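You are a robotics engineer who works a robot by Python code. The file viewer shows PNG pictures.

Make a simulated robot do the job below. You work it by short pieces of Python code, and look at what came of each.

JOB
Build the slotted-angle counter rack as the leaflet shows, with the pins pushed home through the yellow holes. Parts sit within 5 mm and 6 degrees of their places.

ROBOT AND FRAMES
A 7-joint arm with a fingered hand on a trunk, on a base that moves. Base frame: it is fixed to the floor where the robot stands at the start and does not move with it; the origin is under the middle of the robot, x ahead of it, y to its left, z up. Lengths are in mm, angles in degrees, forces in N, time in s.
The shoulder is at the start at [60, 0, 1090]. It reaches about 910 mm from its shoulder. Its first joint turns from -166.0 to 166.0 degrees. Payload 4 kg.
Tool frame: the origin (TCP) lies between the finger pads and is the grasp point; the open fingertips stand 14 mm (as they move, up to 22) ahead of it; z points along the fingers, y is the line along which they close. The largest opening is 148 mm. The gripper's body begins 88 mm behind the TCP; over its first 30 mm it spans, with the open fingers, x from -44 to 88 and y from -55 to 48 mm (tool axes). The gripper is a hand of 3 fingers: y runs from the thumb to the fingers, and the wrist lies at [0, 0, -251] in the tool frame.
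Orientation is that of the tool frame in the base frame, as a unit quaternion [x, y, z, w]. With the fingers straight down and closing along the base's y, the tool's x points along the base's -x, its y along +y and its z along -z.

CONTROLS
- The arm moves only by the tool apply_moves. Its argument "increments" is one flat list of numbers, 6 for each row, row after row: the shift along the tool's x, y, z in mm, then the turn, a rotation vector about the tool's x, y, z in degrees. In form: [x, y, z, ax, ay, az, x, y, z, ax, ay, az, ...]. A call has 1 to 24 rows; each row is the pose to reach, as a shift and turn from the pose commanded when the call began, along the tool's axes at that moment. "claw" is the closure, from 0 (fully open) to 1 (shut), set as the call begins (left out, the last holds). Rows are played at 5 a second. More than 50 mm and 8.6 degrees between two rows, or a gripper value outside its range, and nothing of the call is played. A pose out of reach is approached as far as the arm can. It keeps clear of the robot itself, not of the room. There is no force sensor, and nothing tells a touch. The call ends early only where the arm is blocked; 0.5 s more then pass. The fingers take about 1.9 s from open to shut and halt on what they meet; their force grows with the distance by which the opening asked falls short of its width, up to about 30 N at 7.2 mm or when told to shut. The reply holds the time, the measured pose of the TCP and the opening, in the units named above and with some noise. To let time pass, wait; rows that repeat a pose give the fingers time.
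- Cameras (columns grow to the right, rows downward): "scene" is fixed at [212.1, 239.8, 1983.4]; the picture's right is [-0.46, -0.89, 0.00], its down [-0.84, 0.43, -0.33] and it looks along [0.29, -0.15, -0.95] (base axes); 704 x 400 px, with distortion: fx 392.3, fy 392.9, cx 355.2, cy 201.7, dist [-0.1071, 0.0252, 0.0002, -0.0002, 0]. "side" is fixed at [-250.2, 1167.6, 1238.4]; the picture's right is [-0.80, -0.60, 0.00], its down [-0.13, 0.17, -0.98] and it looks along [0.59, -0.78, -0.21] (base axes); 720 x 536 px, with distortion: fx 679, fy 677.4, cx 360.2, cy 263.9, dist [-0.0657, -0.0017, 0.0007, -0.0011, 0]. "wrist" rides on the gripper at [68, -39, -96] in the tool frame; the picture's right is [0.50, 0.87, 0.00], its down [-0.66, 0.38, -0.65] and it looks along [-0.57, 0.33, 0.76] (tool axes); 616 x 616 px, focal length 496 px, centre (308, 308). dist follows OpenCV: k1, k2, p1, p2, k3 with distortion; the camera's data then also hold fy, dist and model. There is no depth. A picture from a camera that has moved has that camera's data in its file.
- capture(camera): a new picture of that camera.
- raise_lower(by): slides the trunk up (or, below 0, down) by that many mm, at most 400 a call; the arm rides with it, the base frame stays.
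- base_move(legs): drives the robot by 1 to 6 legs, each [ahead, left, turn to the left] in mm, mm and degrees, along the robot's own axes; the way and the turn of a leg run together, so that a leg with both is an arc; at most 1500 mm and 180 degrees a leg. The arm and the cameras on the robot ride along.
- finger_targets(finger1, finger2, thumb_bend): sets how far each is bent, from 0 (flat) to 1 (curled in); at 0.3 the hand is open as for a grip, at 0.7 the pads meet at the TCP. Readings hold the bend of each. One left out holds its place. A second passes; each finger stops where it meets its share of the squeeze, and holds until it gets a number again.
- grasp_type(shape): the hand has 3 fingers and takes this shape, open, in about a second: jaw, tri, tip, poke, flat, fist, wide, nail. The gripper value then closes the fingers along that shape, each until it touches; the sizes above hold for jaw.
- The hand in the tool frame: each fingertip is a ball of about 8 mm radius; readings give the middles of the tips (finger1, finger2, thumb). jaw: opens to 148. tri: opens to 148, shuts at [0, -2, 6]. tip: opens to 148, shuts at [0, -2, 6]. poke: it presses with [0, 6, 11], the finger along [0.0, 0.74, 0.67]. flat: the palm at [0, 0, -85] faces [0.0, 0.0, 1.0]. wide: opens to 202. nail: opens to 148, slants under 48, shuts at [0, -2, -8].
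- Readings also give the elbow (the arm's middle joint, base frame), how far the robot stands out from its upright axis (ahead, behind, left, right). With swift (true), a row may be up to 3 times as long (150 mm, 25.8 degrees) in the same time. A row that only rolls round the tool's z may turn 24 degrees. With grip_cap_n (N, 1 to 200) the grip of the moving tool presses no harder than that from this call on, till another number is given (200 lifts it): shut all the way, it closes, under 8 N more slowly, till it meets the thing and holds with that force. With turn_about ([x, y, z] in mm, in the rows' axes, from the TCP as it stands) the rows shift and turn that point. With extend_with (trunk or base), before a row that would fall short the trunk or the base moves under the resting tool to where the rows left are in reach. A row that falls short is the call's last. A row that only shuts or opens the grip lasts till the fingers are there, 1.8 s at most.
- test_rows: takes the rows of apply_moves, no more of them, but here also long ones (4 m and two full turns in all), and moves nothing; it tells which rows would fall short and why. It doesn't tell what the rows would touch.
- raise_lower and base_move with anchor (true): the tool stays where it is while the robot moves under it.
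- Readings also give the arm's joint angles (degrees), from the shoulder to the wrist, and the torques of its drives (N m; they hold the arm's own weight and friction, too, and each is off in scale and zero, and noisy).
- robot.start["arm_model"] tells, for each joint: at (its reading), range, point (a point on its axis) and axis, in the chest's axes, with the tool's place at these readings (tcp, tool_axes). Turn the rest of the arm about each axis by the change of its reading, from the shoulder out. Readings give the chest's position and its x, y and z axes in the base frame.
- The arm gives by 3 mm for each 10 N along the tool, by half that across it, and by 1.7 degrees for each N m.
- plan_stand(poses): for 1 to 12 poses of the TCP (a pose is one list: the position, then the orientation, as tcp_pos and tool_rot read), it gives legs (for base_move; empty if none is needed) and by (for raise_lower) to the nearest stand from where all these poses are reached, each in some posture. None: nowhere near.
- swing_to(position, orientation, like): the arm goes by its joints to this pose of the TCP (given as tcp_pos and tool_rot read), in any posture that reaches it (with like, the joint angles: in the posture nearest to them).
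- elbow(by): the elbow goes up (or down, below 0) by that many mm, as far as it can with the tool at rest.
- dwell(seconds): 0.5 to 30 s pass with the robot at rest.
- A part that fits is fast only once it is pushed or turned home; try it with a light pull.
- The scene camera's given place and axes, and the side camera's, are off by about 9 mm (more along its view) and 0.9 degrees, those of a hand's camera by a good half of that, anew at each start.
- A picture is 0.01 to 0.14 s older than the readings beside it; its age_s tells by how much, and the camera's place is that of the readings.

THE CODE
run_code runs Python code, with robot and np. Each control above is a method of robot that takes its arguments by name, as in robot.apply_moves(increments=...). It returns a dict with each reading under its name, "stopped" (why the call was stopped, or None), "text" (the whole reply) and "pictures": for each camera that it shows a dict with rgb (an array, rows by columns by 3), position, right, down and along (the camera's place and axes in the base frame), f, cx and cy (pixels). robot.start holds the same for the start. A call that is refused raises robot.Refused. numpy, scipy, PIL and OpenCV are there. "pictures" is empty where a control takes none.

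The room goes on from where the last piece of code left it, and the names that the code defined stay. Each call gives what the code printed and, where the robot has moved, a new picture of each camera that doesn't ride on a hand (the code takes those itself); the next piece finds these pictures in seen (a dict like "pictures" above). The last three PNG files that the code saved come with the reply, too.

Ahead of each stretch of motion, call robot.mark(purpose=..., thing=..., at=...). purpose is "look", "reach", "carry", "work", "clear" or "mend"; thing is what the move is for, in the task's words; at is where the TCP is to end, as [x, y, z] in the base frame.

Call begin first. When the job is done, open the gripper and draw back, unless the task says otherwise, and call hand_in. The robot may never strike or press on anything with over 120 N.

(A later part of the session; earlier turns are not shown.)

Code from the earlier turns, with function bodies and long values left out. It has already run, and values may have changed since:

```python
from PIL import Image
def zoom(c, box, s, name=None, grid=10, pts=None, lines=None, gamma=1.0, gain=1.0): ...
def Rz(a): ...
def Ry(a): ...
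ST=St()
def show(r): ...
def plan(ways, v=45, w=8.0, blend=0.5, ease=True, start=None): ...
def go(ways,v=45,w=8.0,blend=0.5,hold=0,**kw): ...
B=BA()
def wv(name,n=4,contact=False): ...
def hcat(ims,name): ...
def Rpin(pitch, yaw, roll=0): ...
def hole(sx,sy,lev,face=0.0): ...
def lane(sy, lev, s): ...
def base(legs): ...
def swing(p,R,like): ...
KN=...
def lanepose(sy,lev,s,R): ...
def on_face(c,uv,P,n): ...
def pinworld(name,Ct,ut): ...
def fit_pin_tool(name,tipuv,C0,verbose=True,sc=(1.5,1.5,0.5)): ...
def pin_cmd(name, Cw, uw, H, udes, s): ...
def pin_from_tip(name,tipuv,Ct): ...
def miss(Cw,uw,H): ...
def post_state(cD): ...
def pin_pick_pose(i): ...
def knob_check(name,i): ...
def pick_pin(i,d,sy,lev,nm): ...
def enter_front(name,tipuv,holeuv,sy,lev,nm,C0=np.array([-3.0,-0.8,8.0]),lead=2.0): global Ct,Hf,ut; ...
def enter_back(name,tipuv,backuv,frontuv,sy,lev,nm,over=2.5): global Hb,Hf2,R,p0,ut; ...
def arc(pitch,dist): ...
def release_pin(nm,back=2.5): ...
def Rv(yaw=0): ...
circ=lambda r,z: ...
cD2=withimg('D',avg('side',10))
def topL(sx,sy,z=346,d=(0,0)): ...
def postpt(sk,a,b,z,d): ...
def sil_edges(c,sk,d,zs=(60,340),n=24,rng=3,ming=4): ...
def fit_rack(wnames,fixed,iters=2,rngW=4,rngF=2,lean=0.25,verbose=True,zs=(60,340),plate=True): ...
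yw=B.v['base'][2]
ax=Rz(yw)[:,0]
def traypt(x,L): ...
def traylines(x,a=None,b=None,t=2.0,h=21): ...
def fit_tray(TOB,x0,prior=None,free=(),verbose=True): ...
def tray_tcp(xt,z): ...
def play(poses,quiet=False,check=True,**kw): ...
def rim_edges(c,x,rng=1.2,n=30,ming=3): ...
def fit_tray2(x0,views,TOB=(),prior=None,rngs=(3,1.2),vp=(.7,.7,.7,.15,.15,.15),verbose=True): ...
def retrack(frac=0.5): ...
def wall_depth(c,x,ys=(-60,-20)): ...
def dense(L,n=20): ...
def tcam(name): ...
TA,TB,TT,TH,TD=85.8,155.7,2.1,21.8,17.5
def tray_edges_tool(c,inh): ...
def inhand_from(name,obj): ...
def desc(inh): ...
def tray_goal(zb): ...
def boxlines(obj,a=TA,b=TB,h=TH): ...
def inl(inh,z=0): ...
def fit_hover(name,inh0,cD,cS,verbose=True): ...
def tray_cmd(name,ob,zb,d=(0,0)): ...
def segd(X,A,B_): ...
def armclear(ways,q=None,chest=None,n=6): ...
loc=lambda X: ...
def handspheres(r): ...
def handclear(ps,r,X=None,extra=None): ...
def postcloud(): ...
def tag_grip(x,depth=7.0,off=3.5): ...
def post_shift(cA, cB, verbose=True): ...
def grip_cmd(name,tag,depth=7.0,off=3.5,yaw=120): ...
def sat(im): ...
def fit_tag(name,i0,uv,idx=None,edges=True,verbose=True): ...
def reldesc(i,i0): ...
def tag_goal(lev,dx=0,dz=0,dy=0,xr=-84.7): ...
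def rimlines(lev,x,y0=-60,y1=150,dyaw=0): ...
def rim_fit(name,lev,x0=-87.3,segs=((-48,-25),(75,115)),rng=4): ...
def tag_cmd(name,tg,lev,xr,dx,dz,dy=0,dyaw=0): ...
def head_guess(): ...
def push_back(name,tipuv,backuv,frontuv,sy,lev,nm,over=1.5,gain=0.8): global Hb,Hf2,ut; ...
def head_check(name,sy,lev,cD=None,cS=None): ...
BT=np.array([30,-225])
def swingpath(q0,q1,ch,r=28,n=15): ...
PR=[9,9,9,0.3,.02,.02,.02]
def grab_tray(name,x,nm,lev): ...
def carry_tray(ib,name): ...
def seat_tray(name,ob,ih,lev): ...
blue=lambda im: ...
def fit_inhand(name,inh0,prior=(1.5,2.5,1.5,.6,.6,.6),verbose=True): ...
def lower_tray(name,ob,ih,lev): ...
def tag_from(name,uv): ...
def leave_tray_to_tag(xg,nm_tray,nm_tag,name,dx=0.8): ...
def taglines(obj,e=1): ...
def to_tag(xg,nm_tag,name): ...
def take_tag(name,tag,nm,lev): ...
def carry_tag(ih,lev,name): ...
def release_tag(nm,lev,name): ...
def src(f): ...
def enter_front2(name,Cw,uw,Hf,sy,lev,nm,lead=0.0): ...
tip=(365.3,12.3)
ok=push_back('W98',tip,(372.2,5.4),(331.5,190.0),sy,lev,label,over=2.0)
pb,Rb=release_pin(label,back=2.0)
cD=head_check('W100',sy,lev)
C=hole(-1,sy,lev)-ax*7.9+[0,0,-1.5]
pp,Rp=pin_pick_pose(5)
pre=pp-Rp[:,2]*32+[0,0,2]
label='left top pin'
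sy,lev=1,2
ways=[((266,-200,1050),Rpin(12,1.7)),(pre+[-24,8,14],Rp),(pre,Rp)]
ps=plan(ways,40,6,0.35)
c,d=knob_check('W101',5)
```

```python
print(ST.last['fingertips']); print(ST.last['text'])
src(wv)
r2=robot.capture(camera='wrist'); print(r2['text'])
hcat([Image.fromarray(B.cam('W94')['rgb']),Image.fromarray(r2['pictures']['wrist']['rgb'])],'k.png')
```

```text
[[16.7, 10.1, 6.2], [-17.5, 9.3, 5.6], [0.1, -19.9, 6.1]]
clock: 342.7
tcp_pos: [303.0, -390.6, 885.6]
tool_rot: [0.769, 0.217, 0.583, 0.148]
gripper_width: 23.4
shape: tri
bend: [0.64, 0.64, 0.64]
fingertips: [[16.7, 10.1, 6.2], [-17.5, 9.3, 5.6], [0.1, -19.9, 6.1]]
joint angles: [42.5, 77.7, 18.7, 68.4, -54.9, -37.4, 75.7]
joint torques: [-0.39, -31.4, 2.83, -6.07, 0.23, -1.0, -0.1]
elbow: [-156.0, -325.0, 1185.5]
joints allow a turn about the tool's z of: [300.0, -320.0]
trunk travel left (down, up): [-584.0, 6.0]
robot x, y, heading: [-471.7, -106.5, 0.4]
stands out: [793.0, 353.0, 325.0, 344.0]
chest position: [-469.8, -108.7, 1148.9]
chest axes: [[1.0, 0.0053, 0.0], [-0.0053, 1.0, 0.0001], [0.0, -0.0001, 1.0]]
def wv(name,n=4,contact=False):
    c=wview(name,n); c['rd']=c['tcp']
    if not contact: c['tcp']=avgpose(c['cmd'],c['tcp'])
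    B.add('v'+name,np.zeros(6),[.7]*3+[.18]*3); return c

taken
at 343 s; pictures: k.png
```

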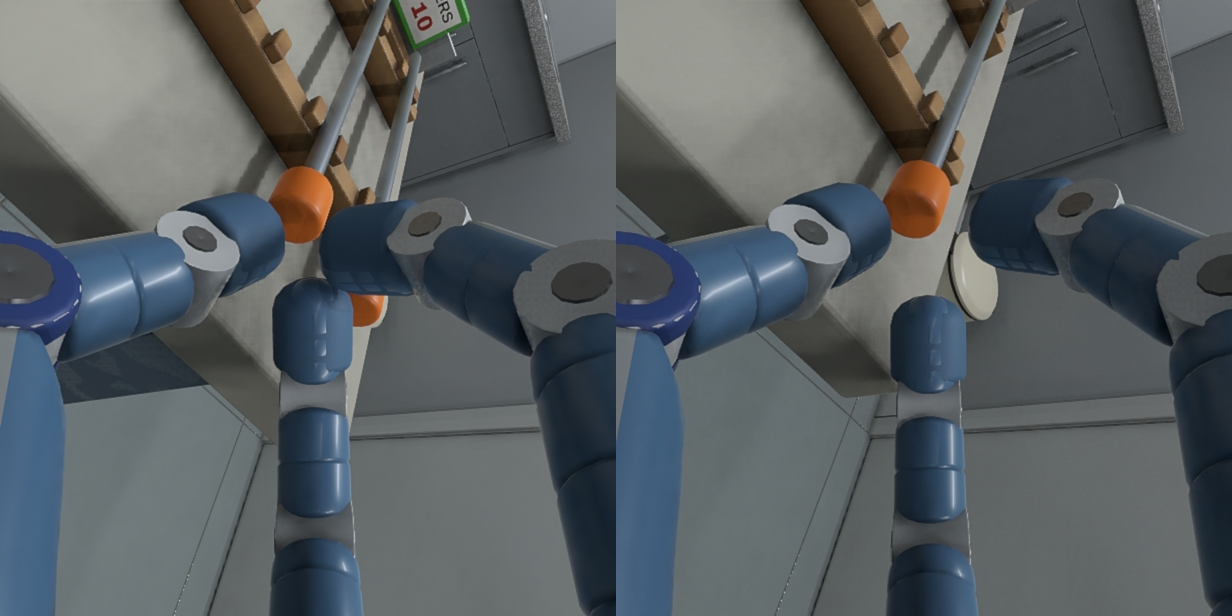

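```python
ways=pick_pin(5,d,sy,lev,label)
z=hole(-1,sy,lev)[2]
ways=ways+[((104,-200,z-20),Rpin(8,yw)),((100,130,z+1),Rpin(8,yw)),lanepose(sy,lev,208,Rpin(7,yw))]
armclear(ways)
r=go(ways,v=42,w=6,blend=0.4)
wv('W102'); c=B.cam('W102')
zoom(c,(325,0,395,55),13,'k.png',gamma=0.7,pts=[hole(-1,sy,lev)])
Image.fromarray(c['rgb']).save('w.png')
```

```text
t=343.7 stop=None tcp=[ 334.2 -387.4  873.4] err=[0.73 0.19 0.07] rot_err=[-0.07  0.07 -0.1 ] w=23.4 q=[ 39.  83.  19.  57. -59. -34.  82.]
t=344.8 stop=None tcp=[ 333.9 -387.9  873.9] err=[ 0.43 -0.31  0.57] rot_err=[-0.02 -0.01 -0.16] w=15.3 q=[ 39.  83.  19.  57. -59. -34.  81.]
[[10.2, 6.5, 4.8], [-12.8, 8.2, 4.8], [-0.3, -14.1, 5.2]]
[ 333. -388.  883.] q [ 39.  83.  18.  58. -56. -37.  80.] ik 0.0 axis dist upper/fore [522. 373.] elbow [-140. -313. 1156.]
[ 318. -388.  918.] q [ 41.  78.  18.  67. -52. -43.  75.] ik 0.0 axis dist upper/fore [524. 376.] elbow [-149. -322. 1185.]
[ 135. -285. 1065.] q [ 53.  38.  24. 129. -37. -59.  58.] ik 0.0 axis dist upper/fore [550. 398.] elbow [-258. -285. 1395.]
[ 104. -200. 1107.] q [ 49.  26.  31. 142. -22. -63.  53.] ik 0.0 axis dist upper/fore [660. 489.] elbow [-279. -231. 1437.]
[ 100.  130. 1128.] q [ -1.  34.  46. 129.  41. -78.  25.] ik 0.0 axis dist upper/fore [589. 488.] elbow [-201.  -77. 1414.]
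[ 115.  173. 1127.] q [-13.  36.  38. 121.  44. -77.  24.] ik 0.0 axis dist upper/fore [586. 472.] elbow [-199.  -38. 1404.]
t=349.4 stop=None tcp=[ 113.6  172.7 1127.8] err=[-0.93 -0.05  0.45] rot_err=[-0.1  -0.01  0.2 ] w=15.7 q=[ -5.  40.  47. 121.  42. -80.  20.]
settled after 2 captures 2.8
at 349 s; pictures: scene, side, k.png, w.png
```

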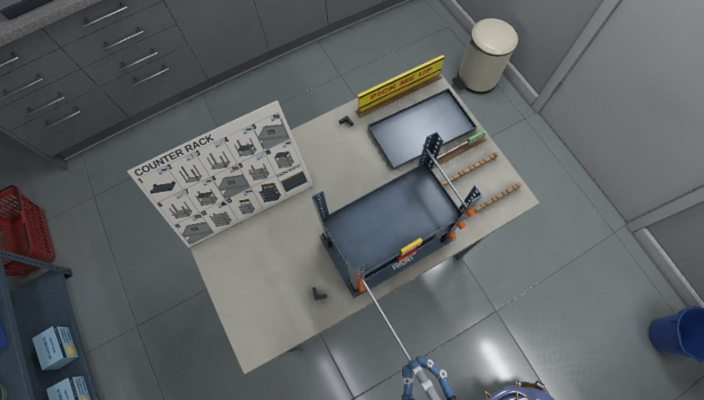

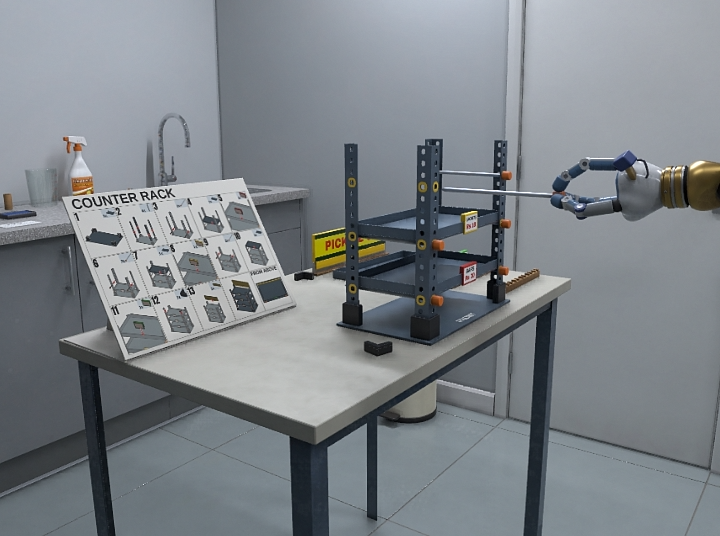

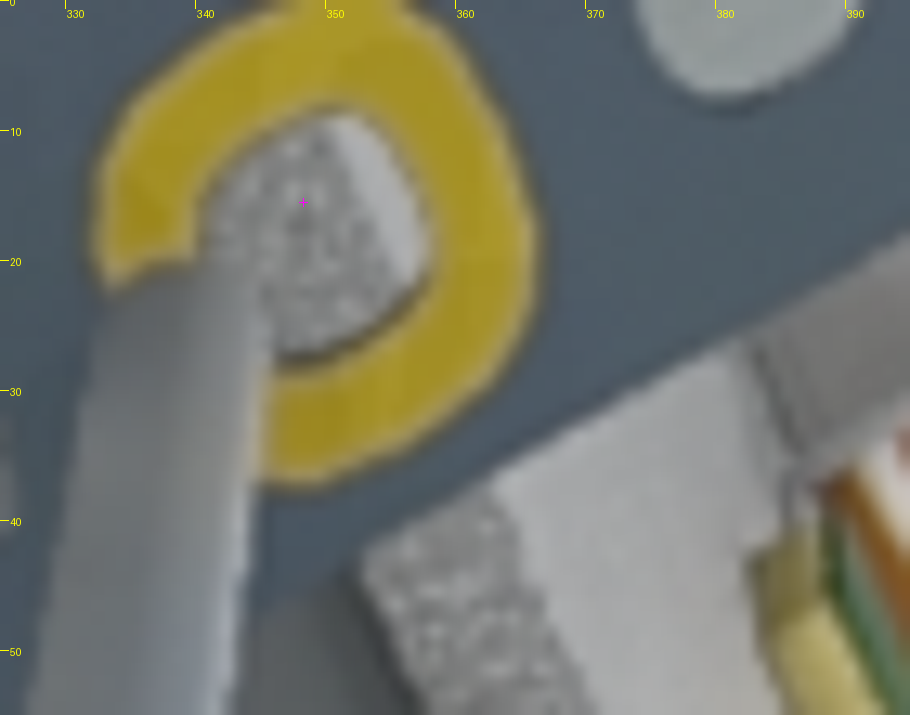

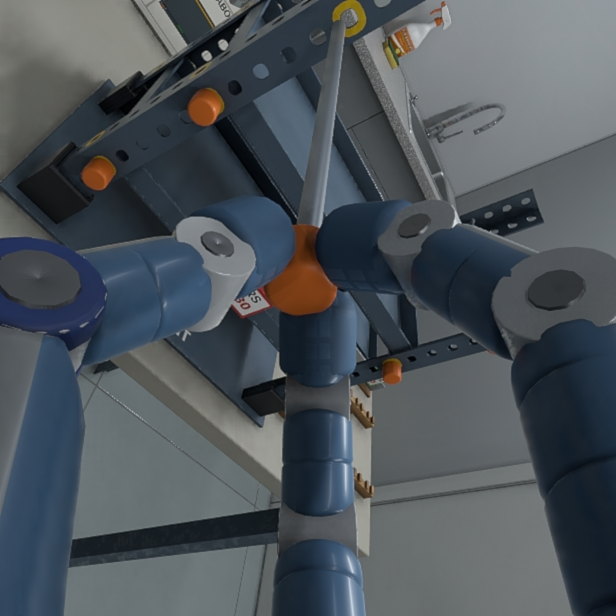

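```python
c=B.cam('W102')
Ct,ut=fit_pin_tool('W102',np.array((338.8,26.2)),head_guess()); Cw,uw=pinworld('W102',Ct,ut)
Hf=on_face(c,(349.2,18.3),hole(-1,sy,lev),ax); print(Hf,hole(-1,sy,lev),'miss',miss(Cw,uw,Hf),'gap',(Hf-Cw-uw*203)@ax)
ud=Rz(yw)@Ry(-0.6)[:,0]
a=pin_cmd('W102',Cw,uw,Hf+[0,0,0.8],ud,200)
robot.mark(purpose='work',thing='push '+label+' through the yellow holes',at=list(np.round(lane(sy,lev,0)[0])))
r=play(plan([a],v=9,w=2.0,ease=False))
wv('W103'); c=B.cam('W103')
zoom(c,(315,0,385,55),13,'k.png',gamma=0.7,pts=[hole(-1,sy,lev)])
```

```text
pin in tool: head [-3.48 -0.56  7.2 ] angles [5.94 2.94] R 3.57 n 44 tip res [ 0.37 -0.04]
head [ 120.85  171.69 1123.43] tip [ 323.68  179.93 1122.01] pitch up -0.4 yaw 2.33
[ 337.42  178.31 1126.41] [ 337.38  179.74 1126.62] miss [-0.07  2.17 -4.49] gap 13.683987731376702
t=350.2 stop=None tcp=[ 122.8  173.2 1129.7] err=[-0.36  0.3   0.86] rot_err=[0.04 0.01 0.48] w=15.7 q=[ -6.  41.  46. 120.  41. -81.  20.]
settled after 5 captures 2.8
at 350 s; pictures: scene, side, k.png
```

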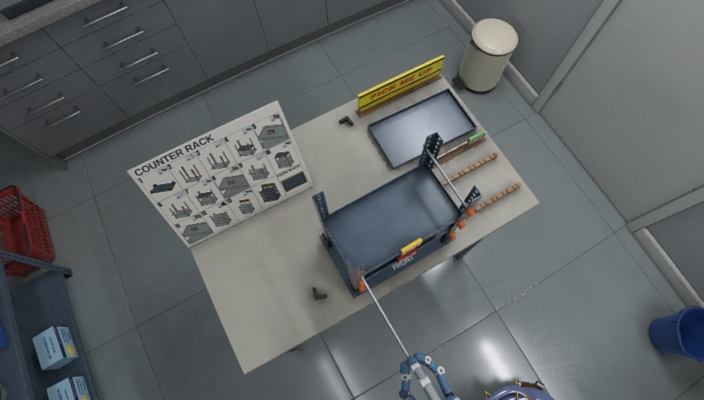

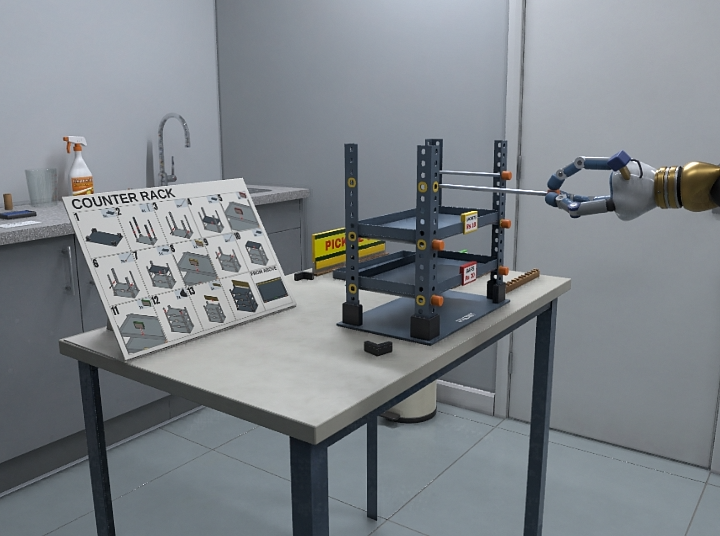

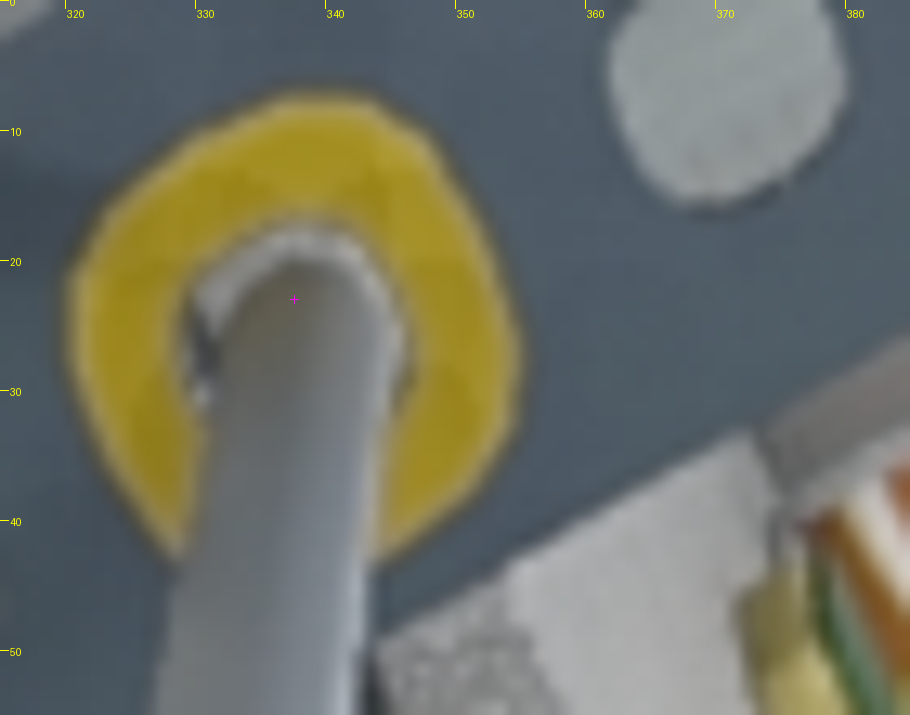

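```python
Ct,ut=fit_pin_tool('W103',np.array((338.6,26.3)),head_guess()); Cw,uw=pinworld('W103',Ct,ut)
Hf=on_face(c,(337.6,26.5),hole(-1,sy,lev),ax); print(Hf,hole(-1,sy,lev),'miss',miss(Cw,uw,Hf),'gap',(Hf-Cw-uw*203)@ax)
ok=enter_front2('W103',Cw,uw,Hf+miss(Cw,uw,Hf)*0.25,sy,lev,label); print(ok)
wv('W104'); c=B.cam('W104')
a=zoom(c,(260,140,370,250),7,'a.png',pts=[hole(-1,sy,lev)])
b=zoom(c,(290,0,400,110),7,'b.png',pts=[hole(1,sy,lev,2.4)],gamma=0.7)
```

```text
pin in tool: head [-3.47 -0.57  7.21] angles [5.9 2.9] R 3.57 n 44 tip res [ 0.22 -0.06]
head [ 129.83  171.99 1125.24] tip [ 332.71  178.9  1127.17] pitch up 0.54 yaw 1.95
[ 337.42  178.24 1125.79] [ 337.38  179.74 1126.62] miss [-0.03  0.81  1.42] gap 4.69473341433868
t=351.3 stop=None tcp=[ 137.9  172.7 1128.9] err=[ 1.04 -0.06  1.  ] rot_err=[0.09 0.07 0.38] w=15.7 q=[ -6.  42.  45. 117.  40. -79.  19.]
t=353.1 stop=None tcp=[ 295.2  177.4 1128.6] err=[ 0.43 -0.84  0.48] rot_err=[ 0.02 -0.01  0.27] w=14.9 q=[ -6.  55.  40.  85.  34. -59.   8.]
[[7.4, 5.2, 3.1], [-13.3, 6.3, 5.1], [-0.1, -14.1, 4.5]]
True
settled after 3 captures 3.7
at 353 s; pictures: scene, side, a.png, b.png
```

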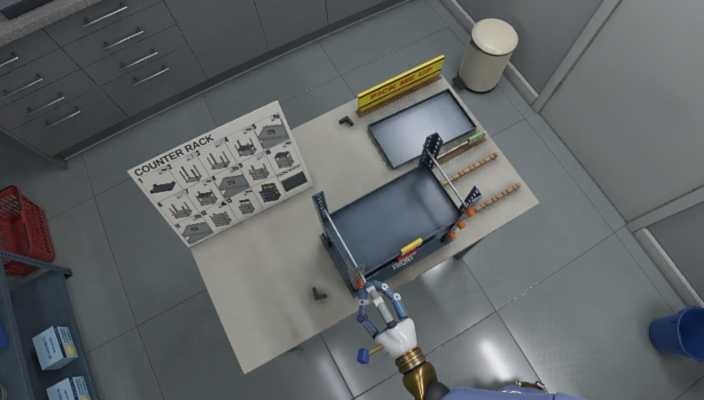

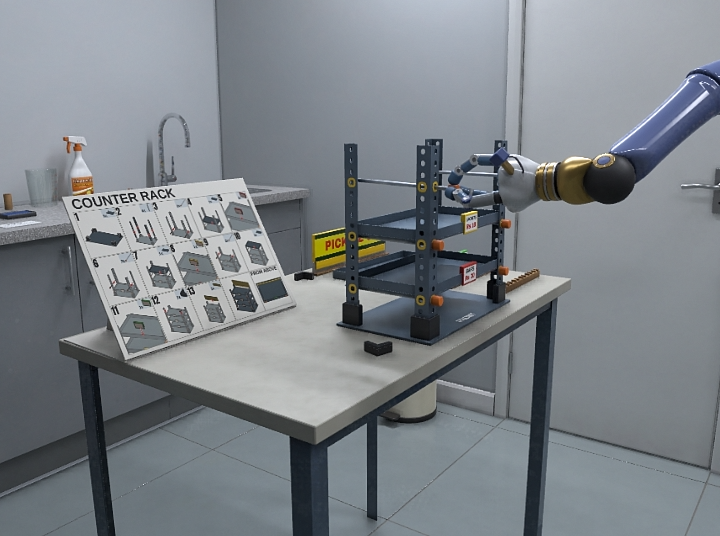

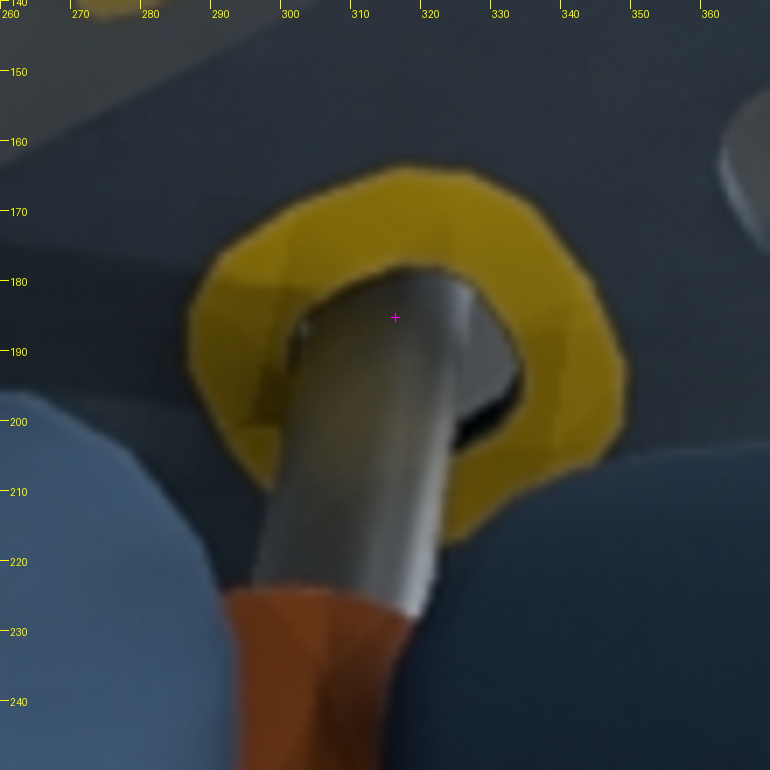

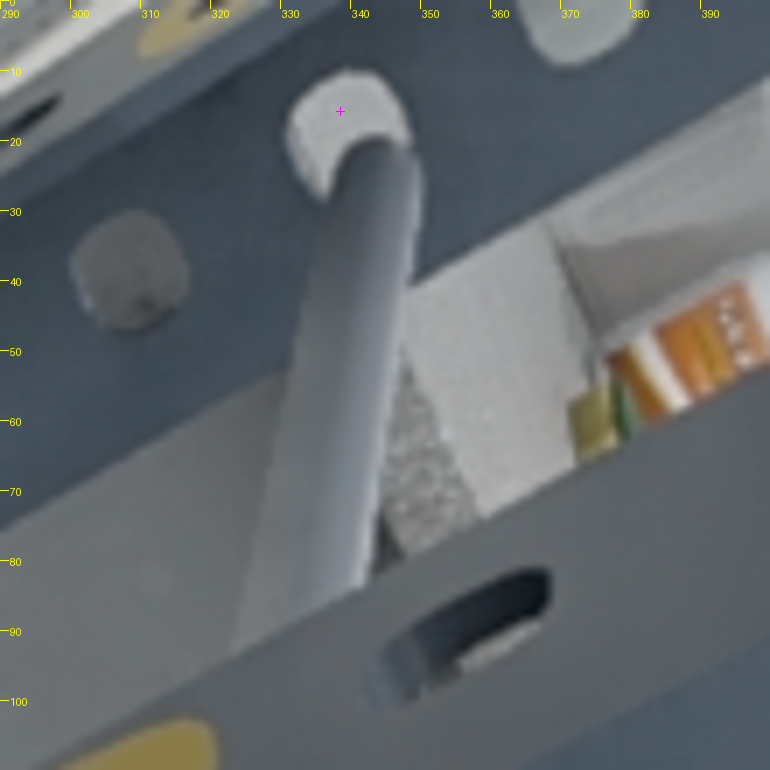

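```python
tip=(343.6,25.6)
Ct=np.r_[-3.9,-1.1,6.9]
try:
    Ct,ut=fit_pin_tool('W104',np.array(tip),np.r_[head_guess()[:2],7.0])
except Exception as e: print(e)
ok=push_back('W104',tip,(339.8,19.4),(317.8,192.3),sy,lev,label,over=2.0); print(ok)
wv('W105',contact=True); c=B.cam('W105')
a=zoom(c,(250,160,360,270),7,'a.png',pts=[hole(-1,sy,lev)])
b=zoom(c,(290,0,400,110),7,'b.png',pts=[hole(1,sy,lev,2.4)],gamma=0.7)
```

```text
pin in tool: head [-3.   -1.32  6.95] angles [6.25 3.72] R 3.54 n 27 tip res [0.31 0.01]
head [ 301.56  177.61 1124.38] tip [ 504.47  181.83 1128.4 ] pitch up 1.13 yaw 1.19
back [ 515.15  183.53 1126.38] miss [ 0.05 -1.48  2.23] front [ 337.45  177.53 1125.79] miss [-0.03  0.83 -0.7 ] s 27.9
t=355.1 stop=None tcp=[ 314.5  178.4 1128.8] err=[ 0.83 -0.08  0.09] rot_err=[ 0.12 -0.19 -0.12] w=14.8 q=[ -7.  57.  39.  80.  35. -56.   6.]
t=356.0 stop=None tcp=[ 324.2  177.4 1129.3] err=[-0.47 -1.38  0.47] rot_err=[ 0.27 -0.18 -0.13] w=14.8 q=[ -7.  58.  39.  77.  35. -55.   5.]
[0.4, -27.87, 3.04, -5.67, -0.47, -0.32, -0.04]
True
settled after 6 captures 1.9
at 356 s; pictures: scene, side, a.png, b.png
```

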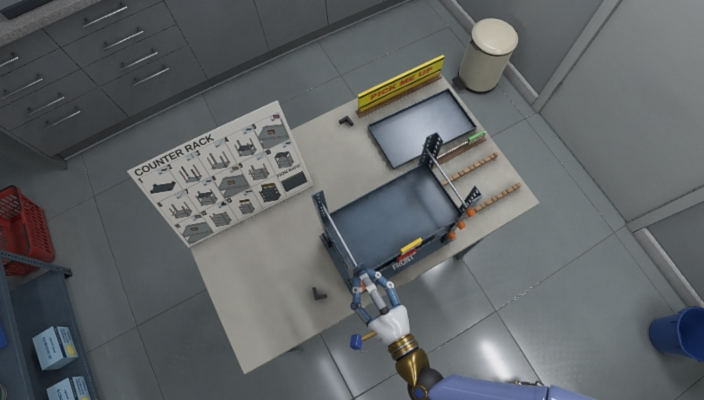

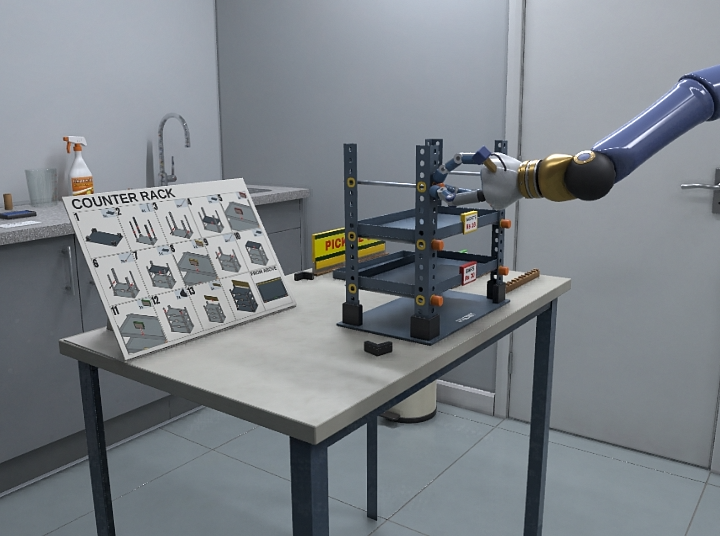

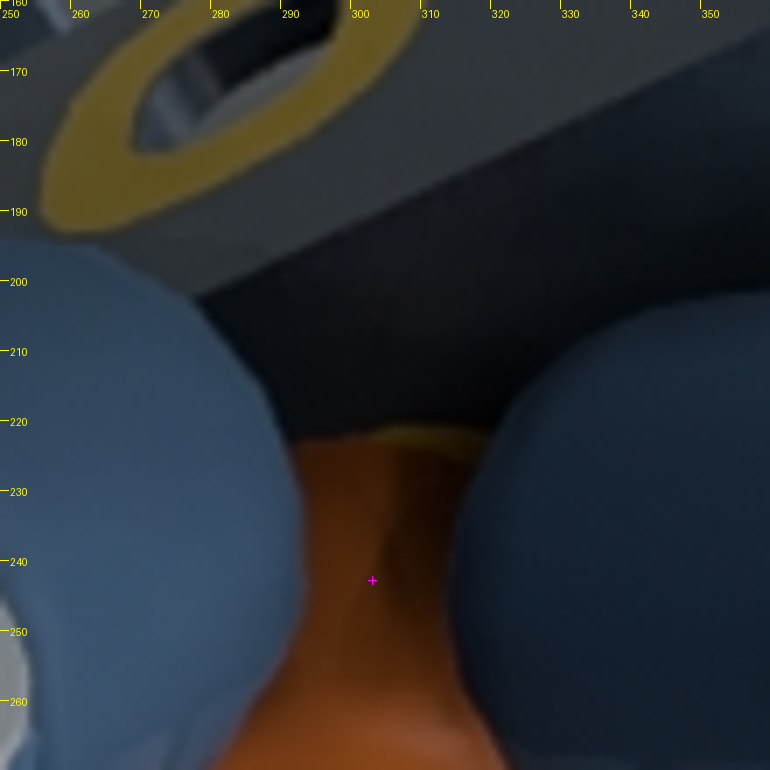

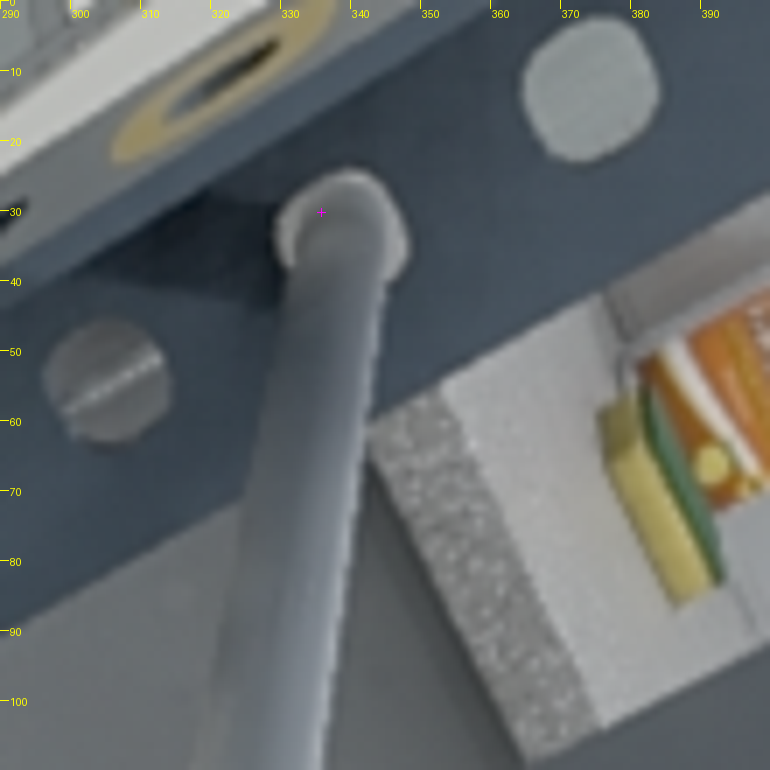

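```python
pb,Rb=release_pin(label,back=2.0)
r=go([(pb-ax*40,Rb)],v=22)
wv('W106'); c=B.cam('W106')
cD=head_check('W106',sy,lev); post_shift(cD2,cD)
C=hole(-1,sy,lev)-ax*7.9+[0,0,-1.5]
a=zoom(c,(230,110,380,260),5,'a.png',pts=[C,hole(-1,sy,lev)])
b=zoom(cD,(325,130,465,260),7,'b.png',pts=[C])
```

```text
t=357.4 stop=None tcp=[ 319.5  178.6 1128.2] err=[-0.17 -0.02 -0.63] rot_err=[ 0.2  -0.17 -0.05] w=38.2 q=[ -7.  57.  39.  79.  35. -55.   6.]
[[23.8, 13.2, 6.2], [-23.0, 14.1, 6.3], [0.0, -26.7, 6.5]]
t=358.5 stop=None tcp=[ 280.6  177.3 1129.4] err=[ 0.91 -0.07  0.57] rot_err=[-0.13  0.11  0.07] w=38.0 q=[ -6.  53.  40.  89.  35. -60.   9.]
settled after 2 captures 2.7
1 2 head offset [-1.68  1.61  1.26] 1.59
(-1, -1) [[-0.0, -0.1], [-0.3, -0.5], [-0.3, -0.1]]
(-1, 1) [[0.2], [0.0], [0.0]]
(1, -1) [[-7.4], [0.0, 0.1], [-0.3, 0.1]]
(1, 1) [[-0.3, 0.8], [-0.1, -0.2], [-0.6, -0.2]]
at 358 s; pictures: scene, side, a.png, b.png
```

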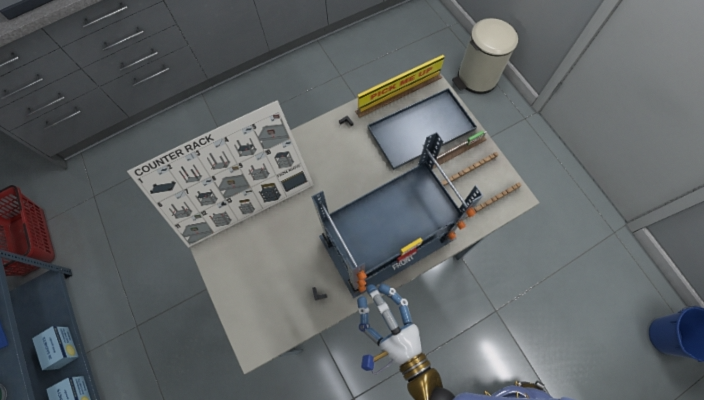

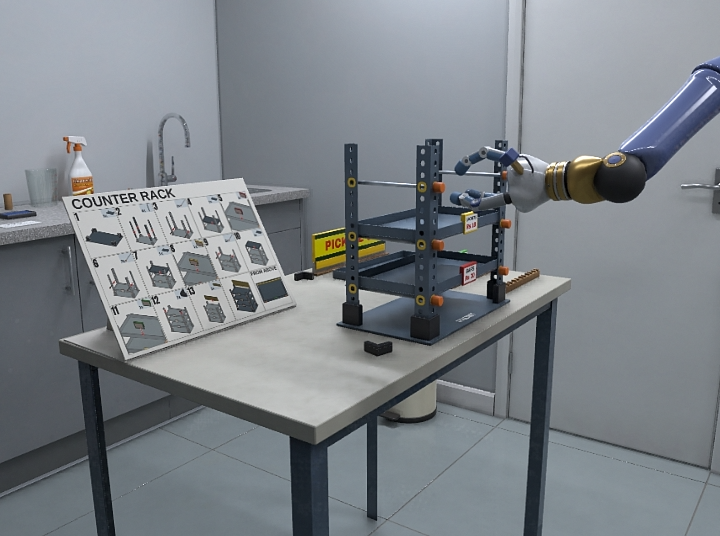

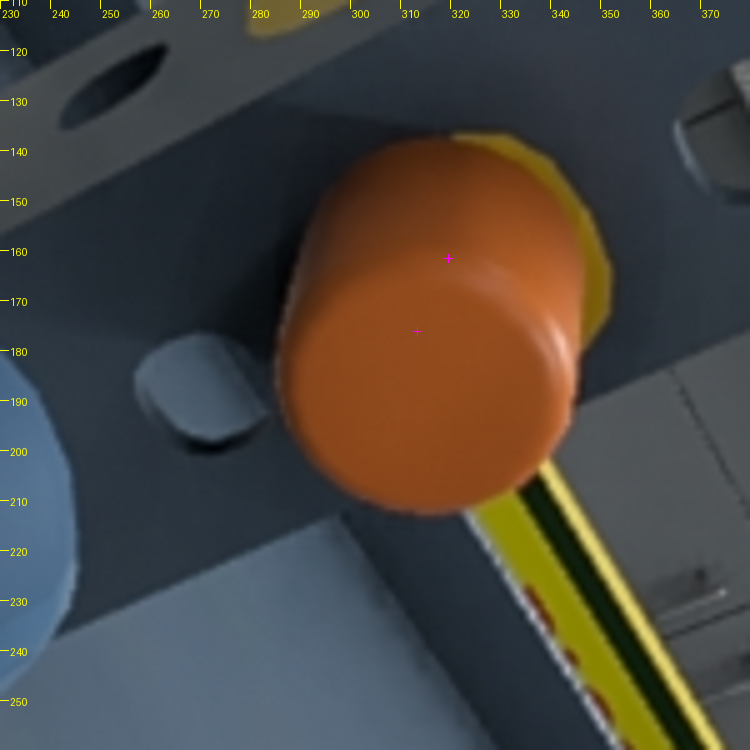

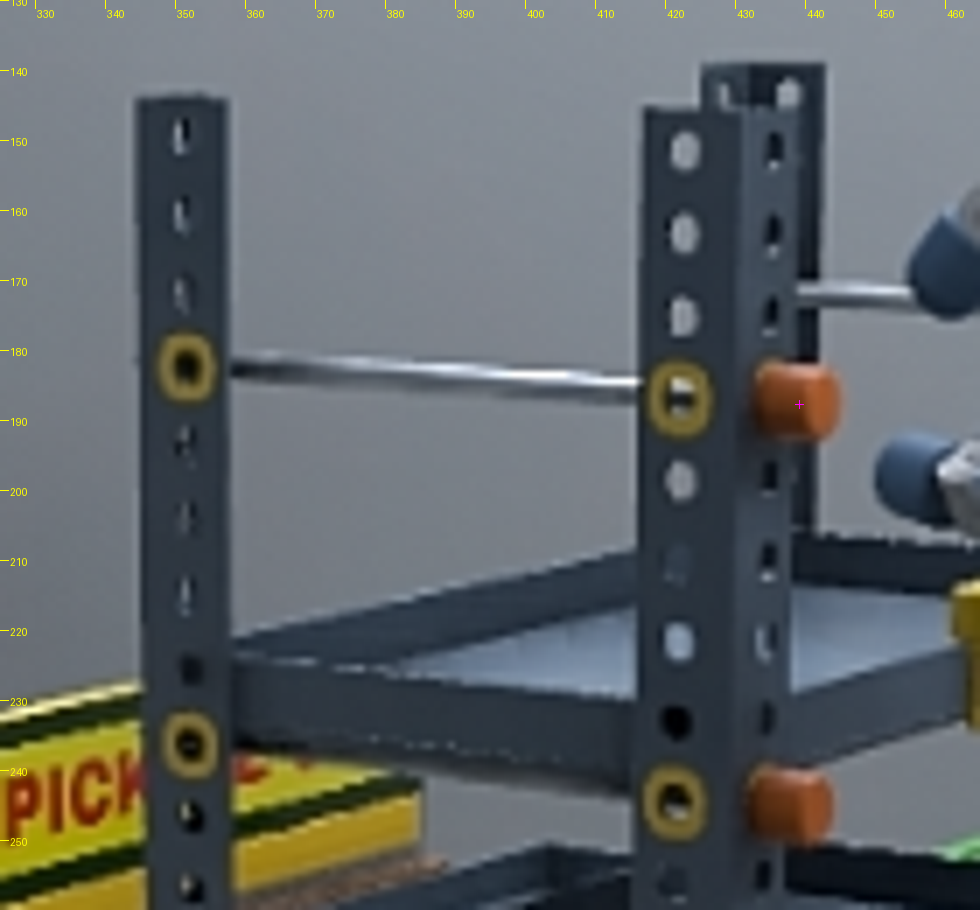

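```python
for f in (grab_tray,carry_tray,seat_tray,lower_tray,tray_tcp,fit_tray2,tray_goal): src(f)
pv=np.array([615,-205,1236.]); qv=np.array([8,33,20,52,-11,97,8.])
xy=np.array(ST.last['robot x, y, heading']); dch=np.r_[BT-xy[:2],0]
q1=armclear([((190,120,1140),Rpin(22,yw))])
ps=swingpath(q1,qv,np.array(ST.last['chest position']),r=28,n=15)
```

```text
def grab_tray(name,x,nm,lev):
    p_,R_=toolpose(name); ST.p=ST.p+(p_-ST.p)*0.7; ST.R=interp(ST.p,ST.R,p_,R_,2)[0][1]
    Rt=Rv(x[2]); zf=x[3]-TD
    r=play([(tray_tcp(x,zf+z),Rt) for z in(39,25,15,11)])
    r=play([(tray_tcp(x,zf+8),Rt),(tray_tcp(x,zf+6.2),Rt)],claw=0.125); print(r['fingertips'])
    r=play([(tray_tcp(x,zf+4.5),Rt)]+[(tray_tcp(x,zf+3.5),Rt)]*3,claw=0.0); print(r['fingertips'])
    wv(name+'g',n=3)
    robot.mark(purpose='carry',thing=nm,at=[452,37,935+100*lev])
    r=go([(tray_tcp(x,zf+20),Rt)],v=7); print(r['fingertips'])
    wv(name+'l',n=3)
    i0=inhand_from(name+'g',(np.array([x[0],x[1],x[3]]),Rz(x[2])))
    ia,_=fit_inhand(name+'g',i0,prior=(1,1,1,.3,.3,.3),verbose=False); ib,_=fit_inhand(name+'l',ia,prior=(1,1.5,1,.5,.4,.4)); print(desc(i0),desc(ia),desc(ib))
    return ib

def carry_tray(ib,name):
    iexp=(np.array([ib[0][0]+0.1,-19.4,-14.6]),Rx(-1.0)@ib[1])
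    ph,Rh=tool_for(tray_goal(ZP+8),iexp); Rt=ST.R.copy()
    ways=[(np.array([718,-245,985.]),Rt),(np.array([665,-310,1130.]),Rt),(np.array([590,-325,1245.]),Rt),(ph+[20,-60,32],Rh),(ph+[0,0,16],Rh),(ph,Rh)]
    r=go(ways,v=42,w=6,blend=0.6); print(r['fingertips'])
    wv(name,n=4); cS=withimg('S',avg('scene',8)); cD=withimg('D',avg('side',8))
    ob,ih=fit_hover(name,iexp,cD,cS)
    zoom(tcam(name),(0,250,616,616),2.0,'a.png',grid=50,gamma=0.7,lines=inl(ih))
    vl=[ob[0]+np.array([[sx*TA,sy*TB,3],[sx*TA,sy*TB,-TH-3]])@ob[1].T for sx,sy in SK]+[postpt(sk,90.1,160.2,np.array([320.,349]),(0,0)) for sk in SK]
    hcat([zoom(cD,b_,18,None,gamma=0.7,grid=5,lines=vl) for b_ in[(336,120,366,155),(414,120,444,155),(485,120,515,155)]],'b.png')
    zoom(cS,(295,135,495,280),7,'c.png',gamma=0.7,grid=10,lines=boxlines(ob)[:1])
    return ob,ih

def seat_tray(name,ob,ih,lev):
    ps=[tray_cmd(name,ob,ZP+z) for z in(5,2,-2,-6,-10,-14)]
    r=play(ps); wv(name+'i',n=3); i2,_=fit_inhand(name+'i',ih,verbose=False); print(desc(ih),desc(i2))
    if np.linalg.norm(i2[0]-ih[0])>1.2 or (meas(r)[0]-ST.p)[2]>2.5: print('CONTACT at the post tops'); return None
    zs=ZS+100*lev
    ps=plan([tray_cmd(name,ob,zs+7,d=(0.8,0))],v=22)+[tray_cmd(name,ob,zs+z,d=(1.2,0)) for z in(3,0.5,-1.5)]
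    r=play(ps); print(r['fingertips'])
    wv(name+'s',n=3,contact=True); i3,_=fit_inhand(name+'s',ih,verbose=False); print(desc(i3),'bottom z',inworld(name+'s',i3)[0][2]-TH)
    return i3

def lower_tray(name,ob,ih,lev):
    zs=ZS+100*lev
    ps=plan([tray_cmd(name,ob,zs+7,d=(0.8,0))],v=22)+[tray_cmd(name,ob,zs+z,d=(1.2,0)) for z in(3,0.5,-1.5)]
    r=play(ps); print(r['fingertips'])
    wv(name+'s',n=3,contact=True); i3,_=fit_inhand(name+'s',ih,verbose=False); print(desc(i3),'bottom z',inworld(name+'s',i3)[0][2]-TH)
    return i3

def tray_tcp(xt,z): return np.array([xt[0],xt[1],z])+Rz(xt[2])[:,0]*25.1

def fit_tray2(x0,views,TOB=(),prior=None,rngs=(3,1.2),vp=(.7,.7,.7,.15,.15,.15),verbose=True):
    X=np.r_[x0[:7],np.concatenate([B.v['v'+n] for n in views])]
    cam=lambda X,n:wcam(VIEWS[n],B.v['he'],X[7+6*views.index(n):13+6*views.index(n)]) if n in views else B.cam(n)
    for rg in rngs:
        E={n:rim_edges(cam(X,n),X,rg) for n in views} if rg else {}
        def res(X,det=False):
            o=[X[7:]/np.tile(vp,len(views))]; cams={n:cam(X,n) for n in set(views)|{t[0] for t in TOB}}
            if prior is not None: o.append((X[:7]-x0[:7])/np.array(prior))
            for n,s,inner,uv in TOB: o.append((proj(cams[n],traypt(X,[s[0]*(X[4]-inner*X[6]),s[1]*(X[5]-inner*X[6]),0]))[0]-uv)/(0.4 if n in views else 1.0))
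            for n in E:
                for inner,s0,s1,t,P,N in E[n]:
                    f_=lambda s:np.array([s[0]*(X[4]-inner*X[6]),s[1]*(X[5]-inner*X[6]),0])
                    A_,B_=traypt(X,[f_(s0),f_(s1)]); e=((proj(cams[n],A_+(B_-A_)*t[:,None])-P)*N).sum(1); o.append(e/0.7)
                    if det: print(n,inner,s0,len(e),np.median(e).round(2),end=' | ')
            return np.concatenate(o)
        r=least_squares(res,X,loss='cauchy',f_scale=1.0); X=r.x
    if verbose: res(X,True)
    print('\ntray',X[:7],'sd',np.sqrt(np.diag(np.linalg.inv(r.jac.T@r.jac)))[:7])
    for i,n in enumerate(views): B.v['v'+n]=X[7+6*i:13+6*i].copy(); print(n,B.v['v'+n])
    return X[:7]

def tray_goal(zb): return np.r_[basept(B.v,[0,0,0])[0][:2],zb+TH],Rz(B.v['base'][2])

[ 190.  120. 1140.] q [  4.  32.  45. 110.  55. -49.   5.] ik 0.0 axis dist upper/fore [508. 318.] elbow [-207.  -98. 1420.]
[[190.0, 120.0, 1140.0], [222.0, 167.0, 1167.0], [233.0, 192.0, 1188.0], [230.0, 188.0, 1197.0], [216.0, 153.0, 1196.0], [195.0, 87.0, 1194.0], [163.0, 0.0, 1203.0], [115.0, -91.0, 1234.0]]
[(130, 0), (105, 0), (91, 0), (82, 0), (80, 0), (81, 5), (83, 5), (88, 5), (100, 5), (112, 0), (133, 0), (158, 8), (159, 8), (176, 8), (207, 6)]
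at 358 s; pictures: none, as the robot has not moved
```

```python
robot.mark(purpose='reach',thing='third tray',at=[721,-238,860])
r=go([((190,120,1140),Rpin(22,yw))],v=42,w=6)
r=swing(pv-dch,Rv(2),qv)
r=base([[float(dch[0]),float(dch[1]),0]])
r=robot.grasp_type(shape='wide'); ST.last=r; retrack(.5); show(r)
wv('W107'); c=B.cam('W107')
x0=np.array([696,-238,0.8,872.4,TA,TB,TT]); print(PR,TD)
zoom(c,(0,0,616,616),1.6,'k.png',grid=50,lines=boxlines((np.array([x0[0],x0[1],x0[3]]),Rz(x0[2])))[:1])
```

```text
t=359.8 stop=None tcp=[ 189.8  120.9 1139. ] err=[-0.2  0.9 -1. ] rot_err=[ 0.02 -0.27 -0.09] w=38.0 q=[  6.  33.  47. 110.  55. -50.   4.]
t=362.9 stop=None tcp=[ 113.4  -88.2 1236.5] err=[ 0.1 -1.7  0.5] rot_err=[ 0.32  0.01 -0.06] w=37.8 q=[ 7. 32. 17. 53. -9. 96.  5.]
t=367.2 stop=None tcp=[ 619.3 -205.6 1235.4] err=[0. 0. 0.] rot_err=[0. 0. 0.] w=37.8 q=[ 7. 32. 17. 53. -9. 96.  5.]
[34.4, -222.5, 0.1] [34.8, -227.1, 1149.2] [1.0, 0.0038, -0.0005]
t=368.1 stop=None tcp=[ 618.3 -205.8 1236. ] err=[-0.5 -0.1  0.3] rot_err=[0. 0. 0.] w=164.4 q=[ 7. 32. 17. 53. -9. 96.  5.]
settled after 7 captures 1.2
[9, 9, 9, 0.3, 0.02, 0.02, 0.02] 17.5
at 368 s; pictures: scene, side, k.png
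```

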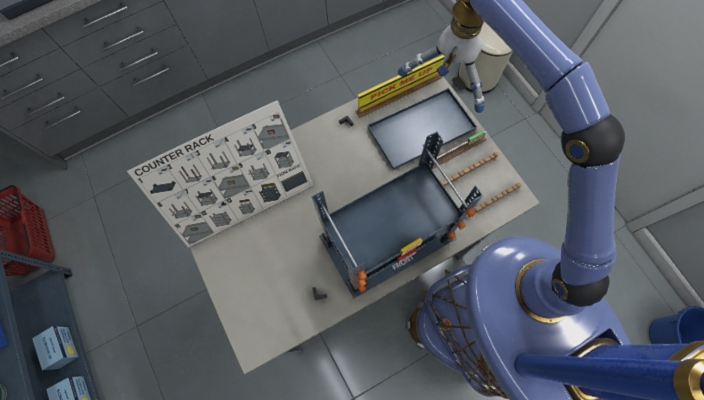

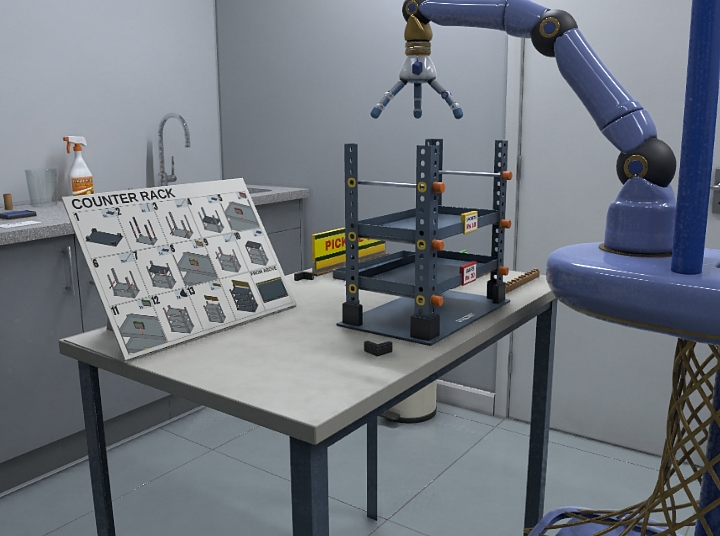

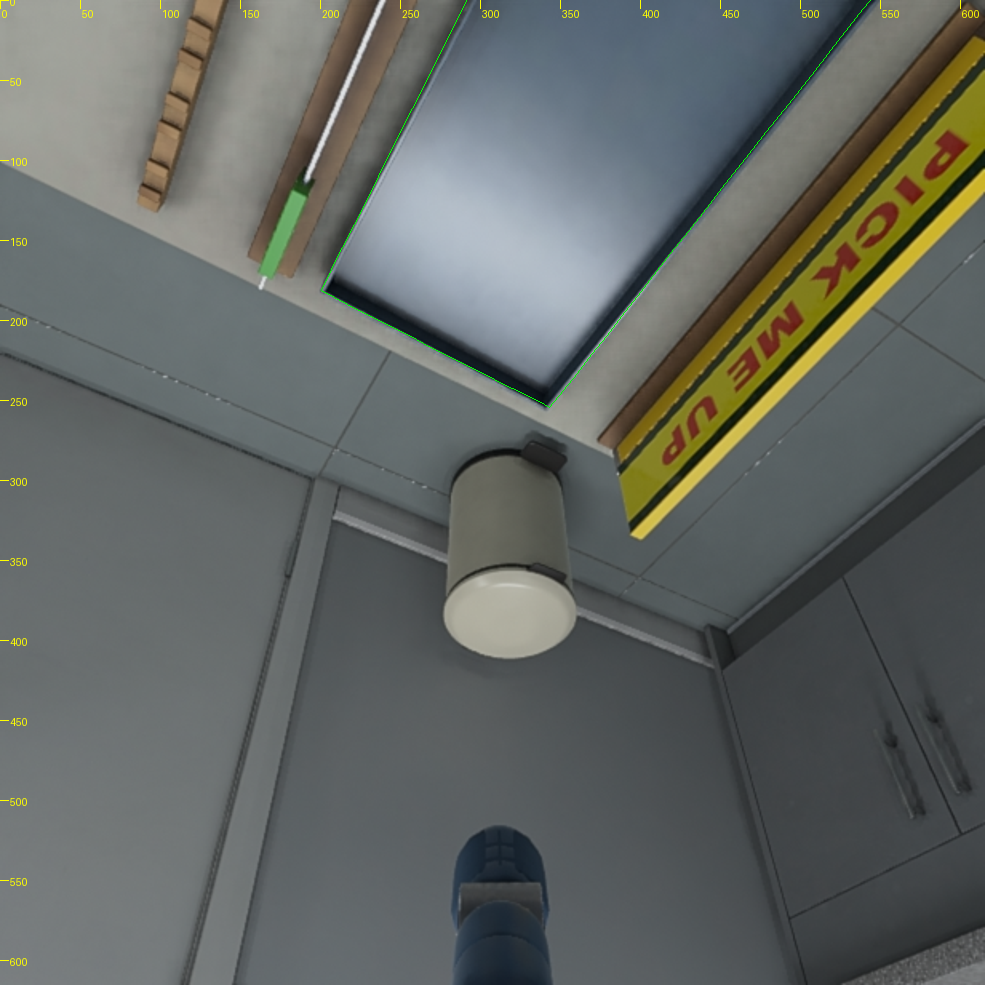

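```python
x=fit_tray2(x0,['W107'],prior=PR,rngs=(3,1.5))
Rt=Rv(x[2]); zf=x[3]-TD
ways=[((672,-220,1130),Rt),(tray_tcp(x,zf+130),Rt),(tray_tcp(x,zf+48),Rt)]
armclear(ways)
r=go(ways,v=45,claw=0.17)
wv('W108'); c=B.cam('W108')
x=fit_tray2(x,['W107','W108'],prior=PR,rngs=(6,2,1.2))
c=B.cam('W108')
zoom(c,(0,0,616,616),1.6,'k.png',grid=50,lines=boxlines((np.array([x[0],x[1],x[3]]),Rz(x[2])))[:1])
```

```text
W107 0 (1, -1) 12 -0.15 | W107 0 (-1, 1) 18 0.19 | W107 1 (-1, -1) 30 -0.0 | W107 1 (1, -1) 28 0.03 | W107 1 (-1, 1) 18 -0.31 | 
tray [ 697.82 -240.01   -0.02  872.46   85.8   155.7     2.1 ] sd [1.14 1.31 0.17 0.32 0.02 0.02 0.02]
W107 [-0.01  0.01 -0.94 -0.    0.02  0.  ]
[ 672. -220. 1130.] q [ 6. 43. 14. 53. -9. 85.  5.] ik 0.0 axis dist upper/fore [173. 212.] elbow [ 348. -243. 1373.]
[ 723. -240.  985.] q [  6.  60.  11.  47. -10.  74.   3.] ik 0.0 axis dist upper/fore [133. 144.] elbow [ 402. -249. 1288.]
[ 723. -240.  903.] q [  5.  65.  10.  50. -10.  65.   3.] ik 0.0 axis dist upper/fore [124. 128.] elbow [ 414. -249. 1256.]
t=370.7 stop=None tcp=[ 722.9 -239.4  902.5] err=[-0.02  0.62 -0.46] rot_err=[0.   0.   0.02] w=166.4 q=[  6.  66.  12.  50. -12.  65.   4.]
settled after 4 captures 3.5
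W107 0 (1, -1) 11 -0.19 | W107 0 (-1, 1) 18 0.19 | W107 1 (-1, -1) 30 -0.04 | W107 1 (1, -1) 28 0.06 | W107 1 (-1, 1) 18 -0.31 | W108 0 (-1, -1) 12 -0.05 | W108 1 (-1, -1) 21 0.07 | W108 1 (1, -1) 20 -0.05 | 
tray [ 698.65 -240.22   -0.1   872.63   85.8   155.7     2.09] sd [0.9  1.17 0.15 0.46 0.02 0.02 0.02]
W107 [ 0.33 -0.07 -0.84 -0.01 -0.05 -0.06]
W108 [-0.34  0.07 -0.62 -0.02  0.02  0.06]
at 371 s; pictures: scene, side, k.png
```

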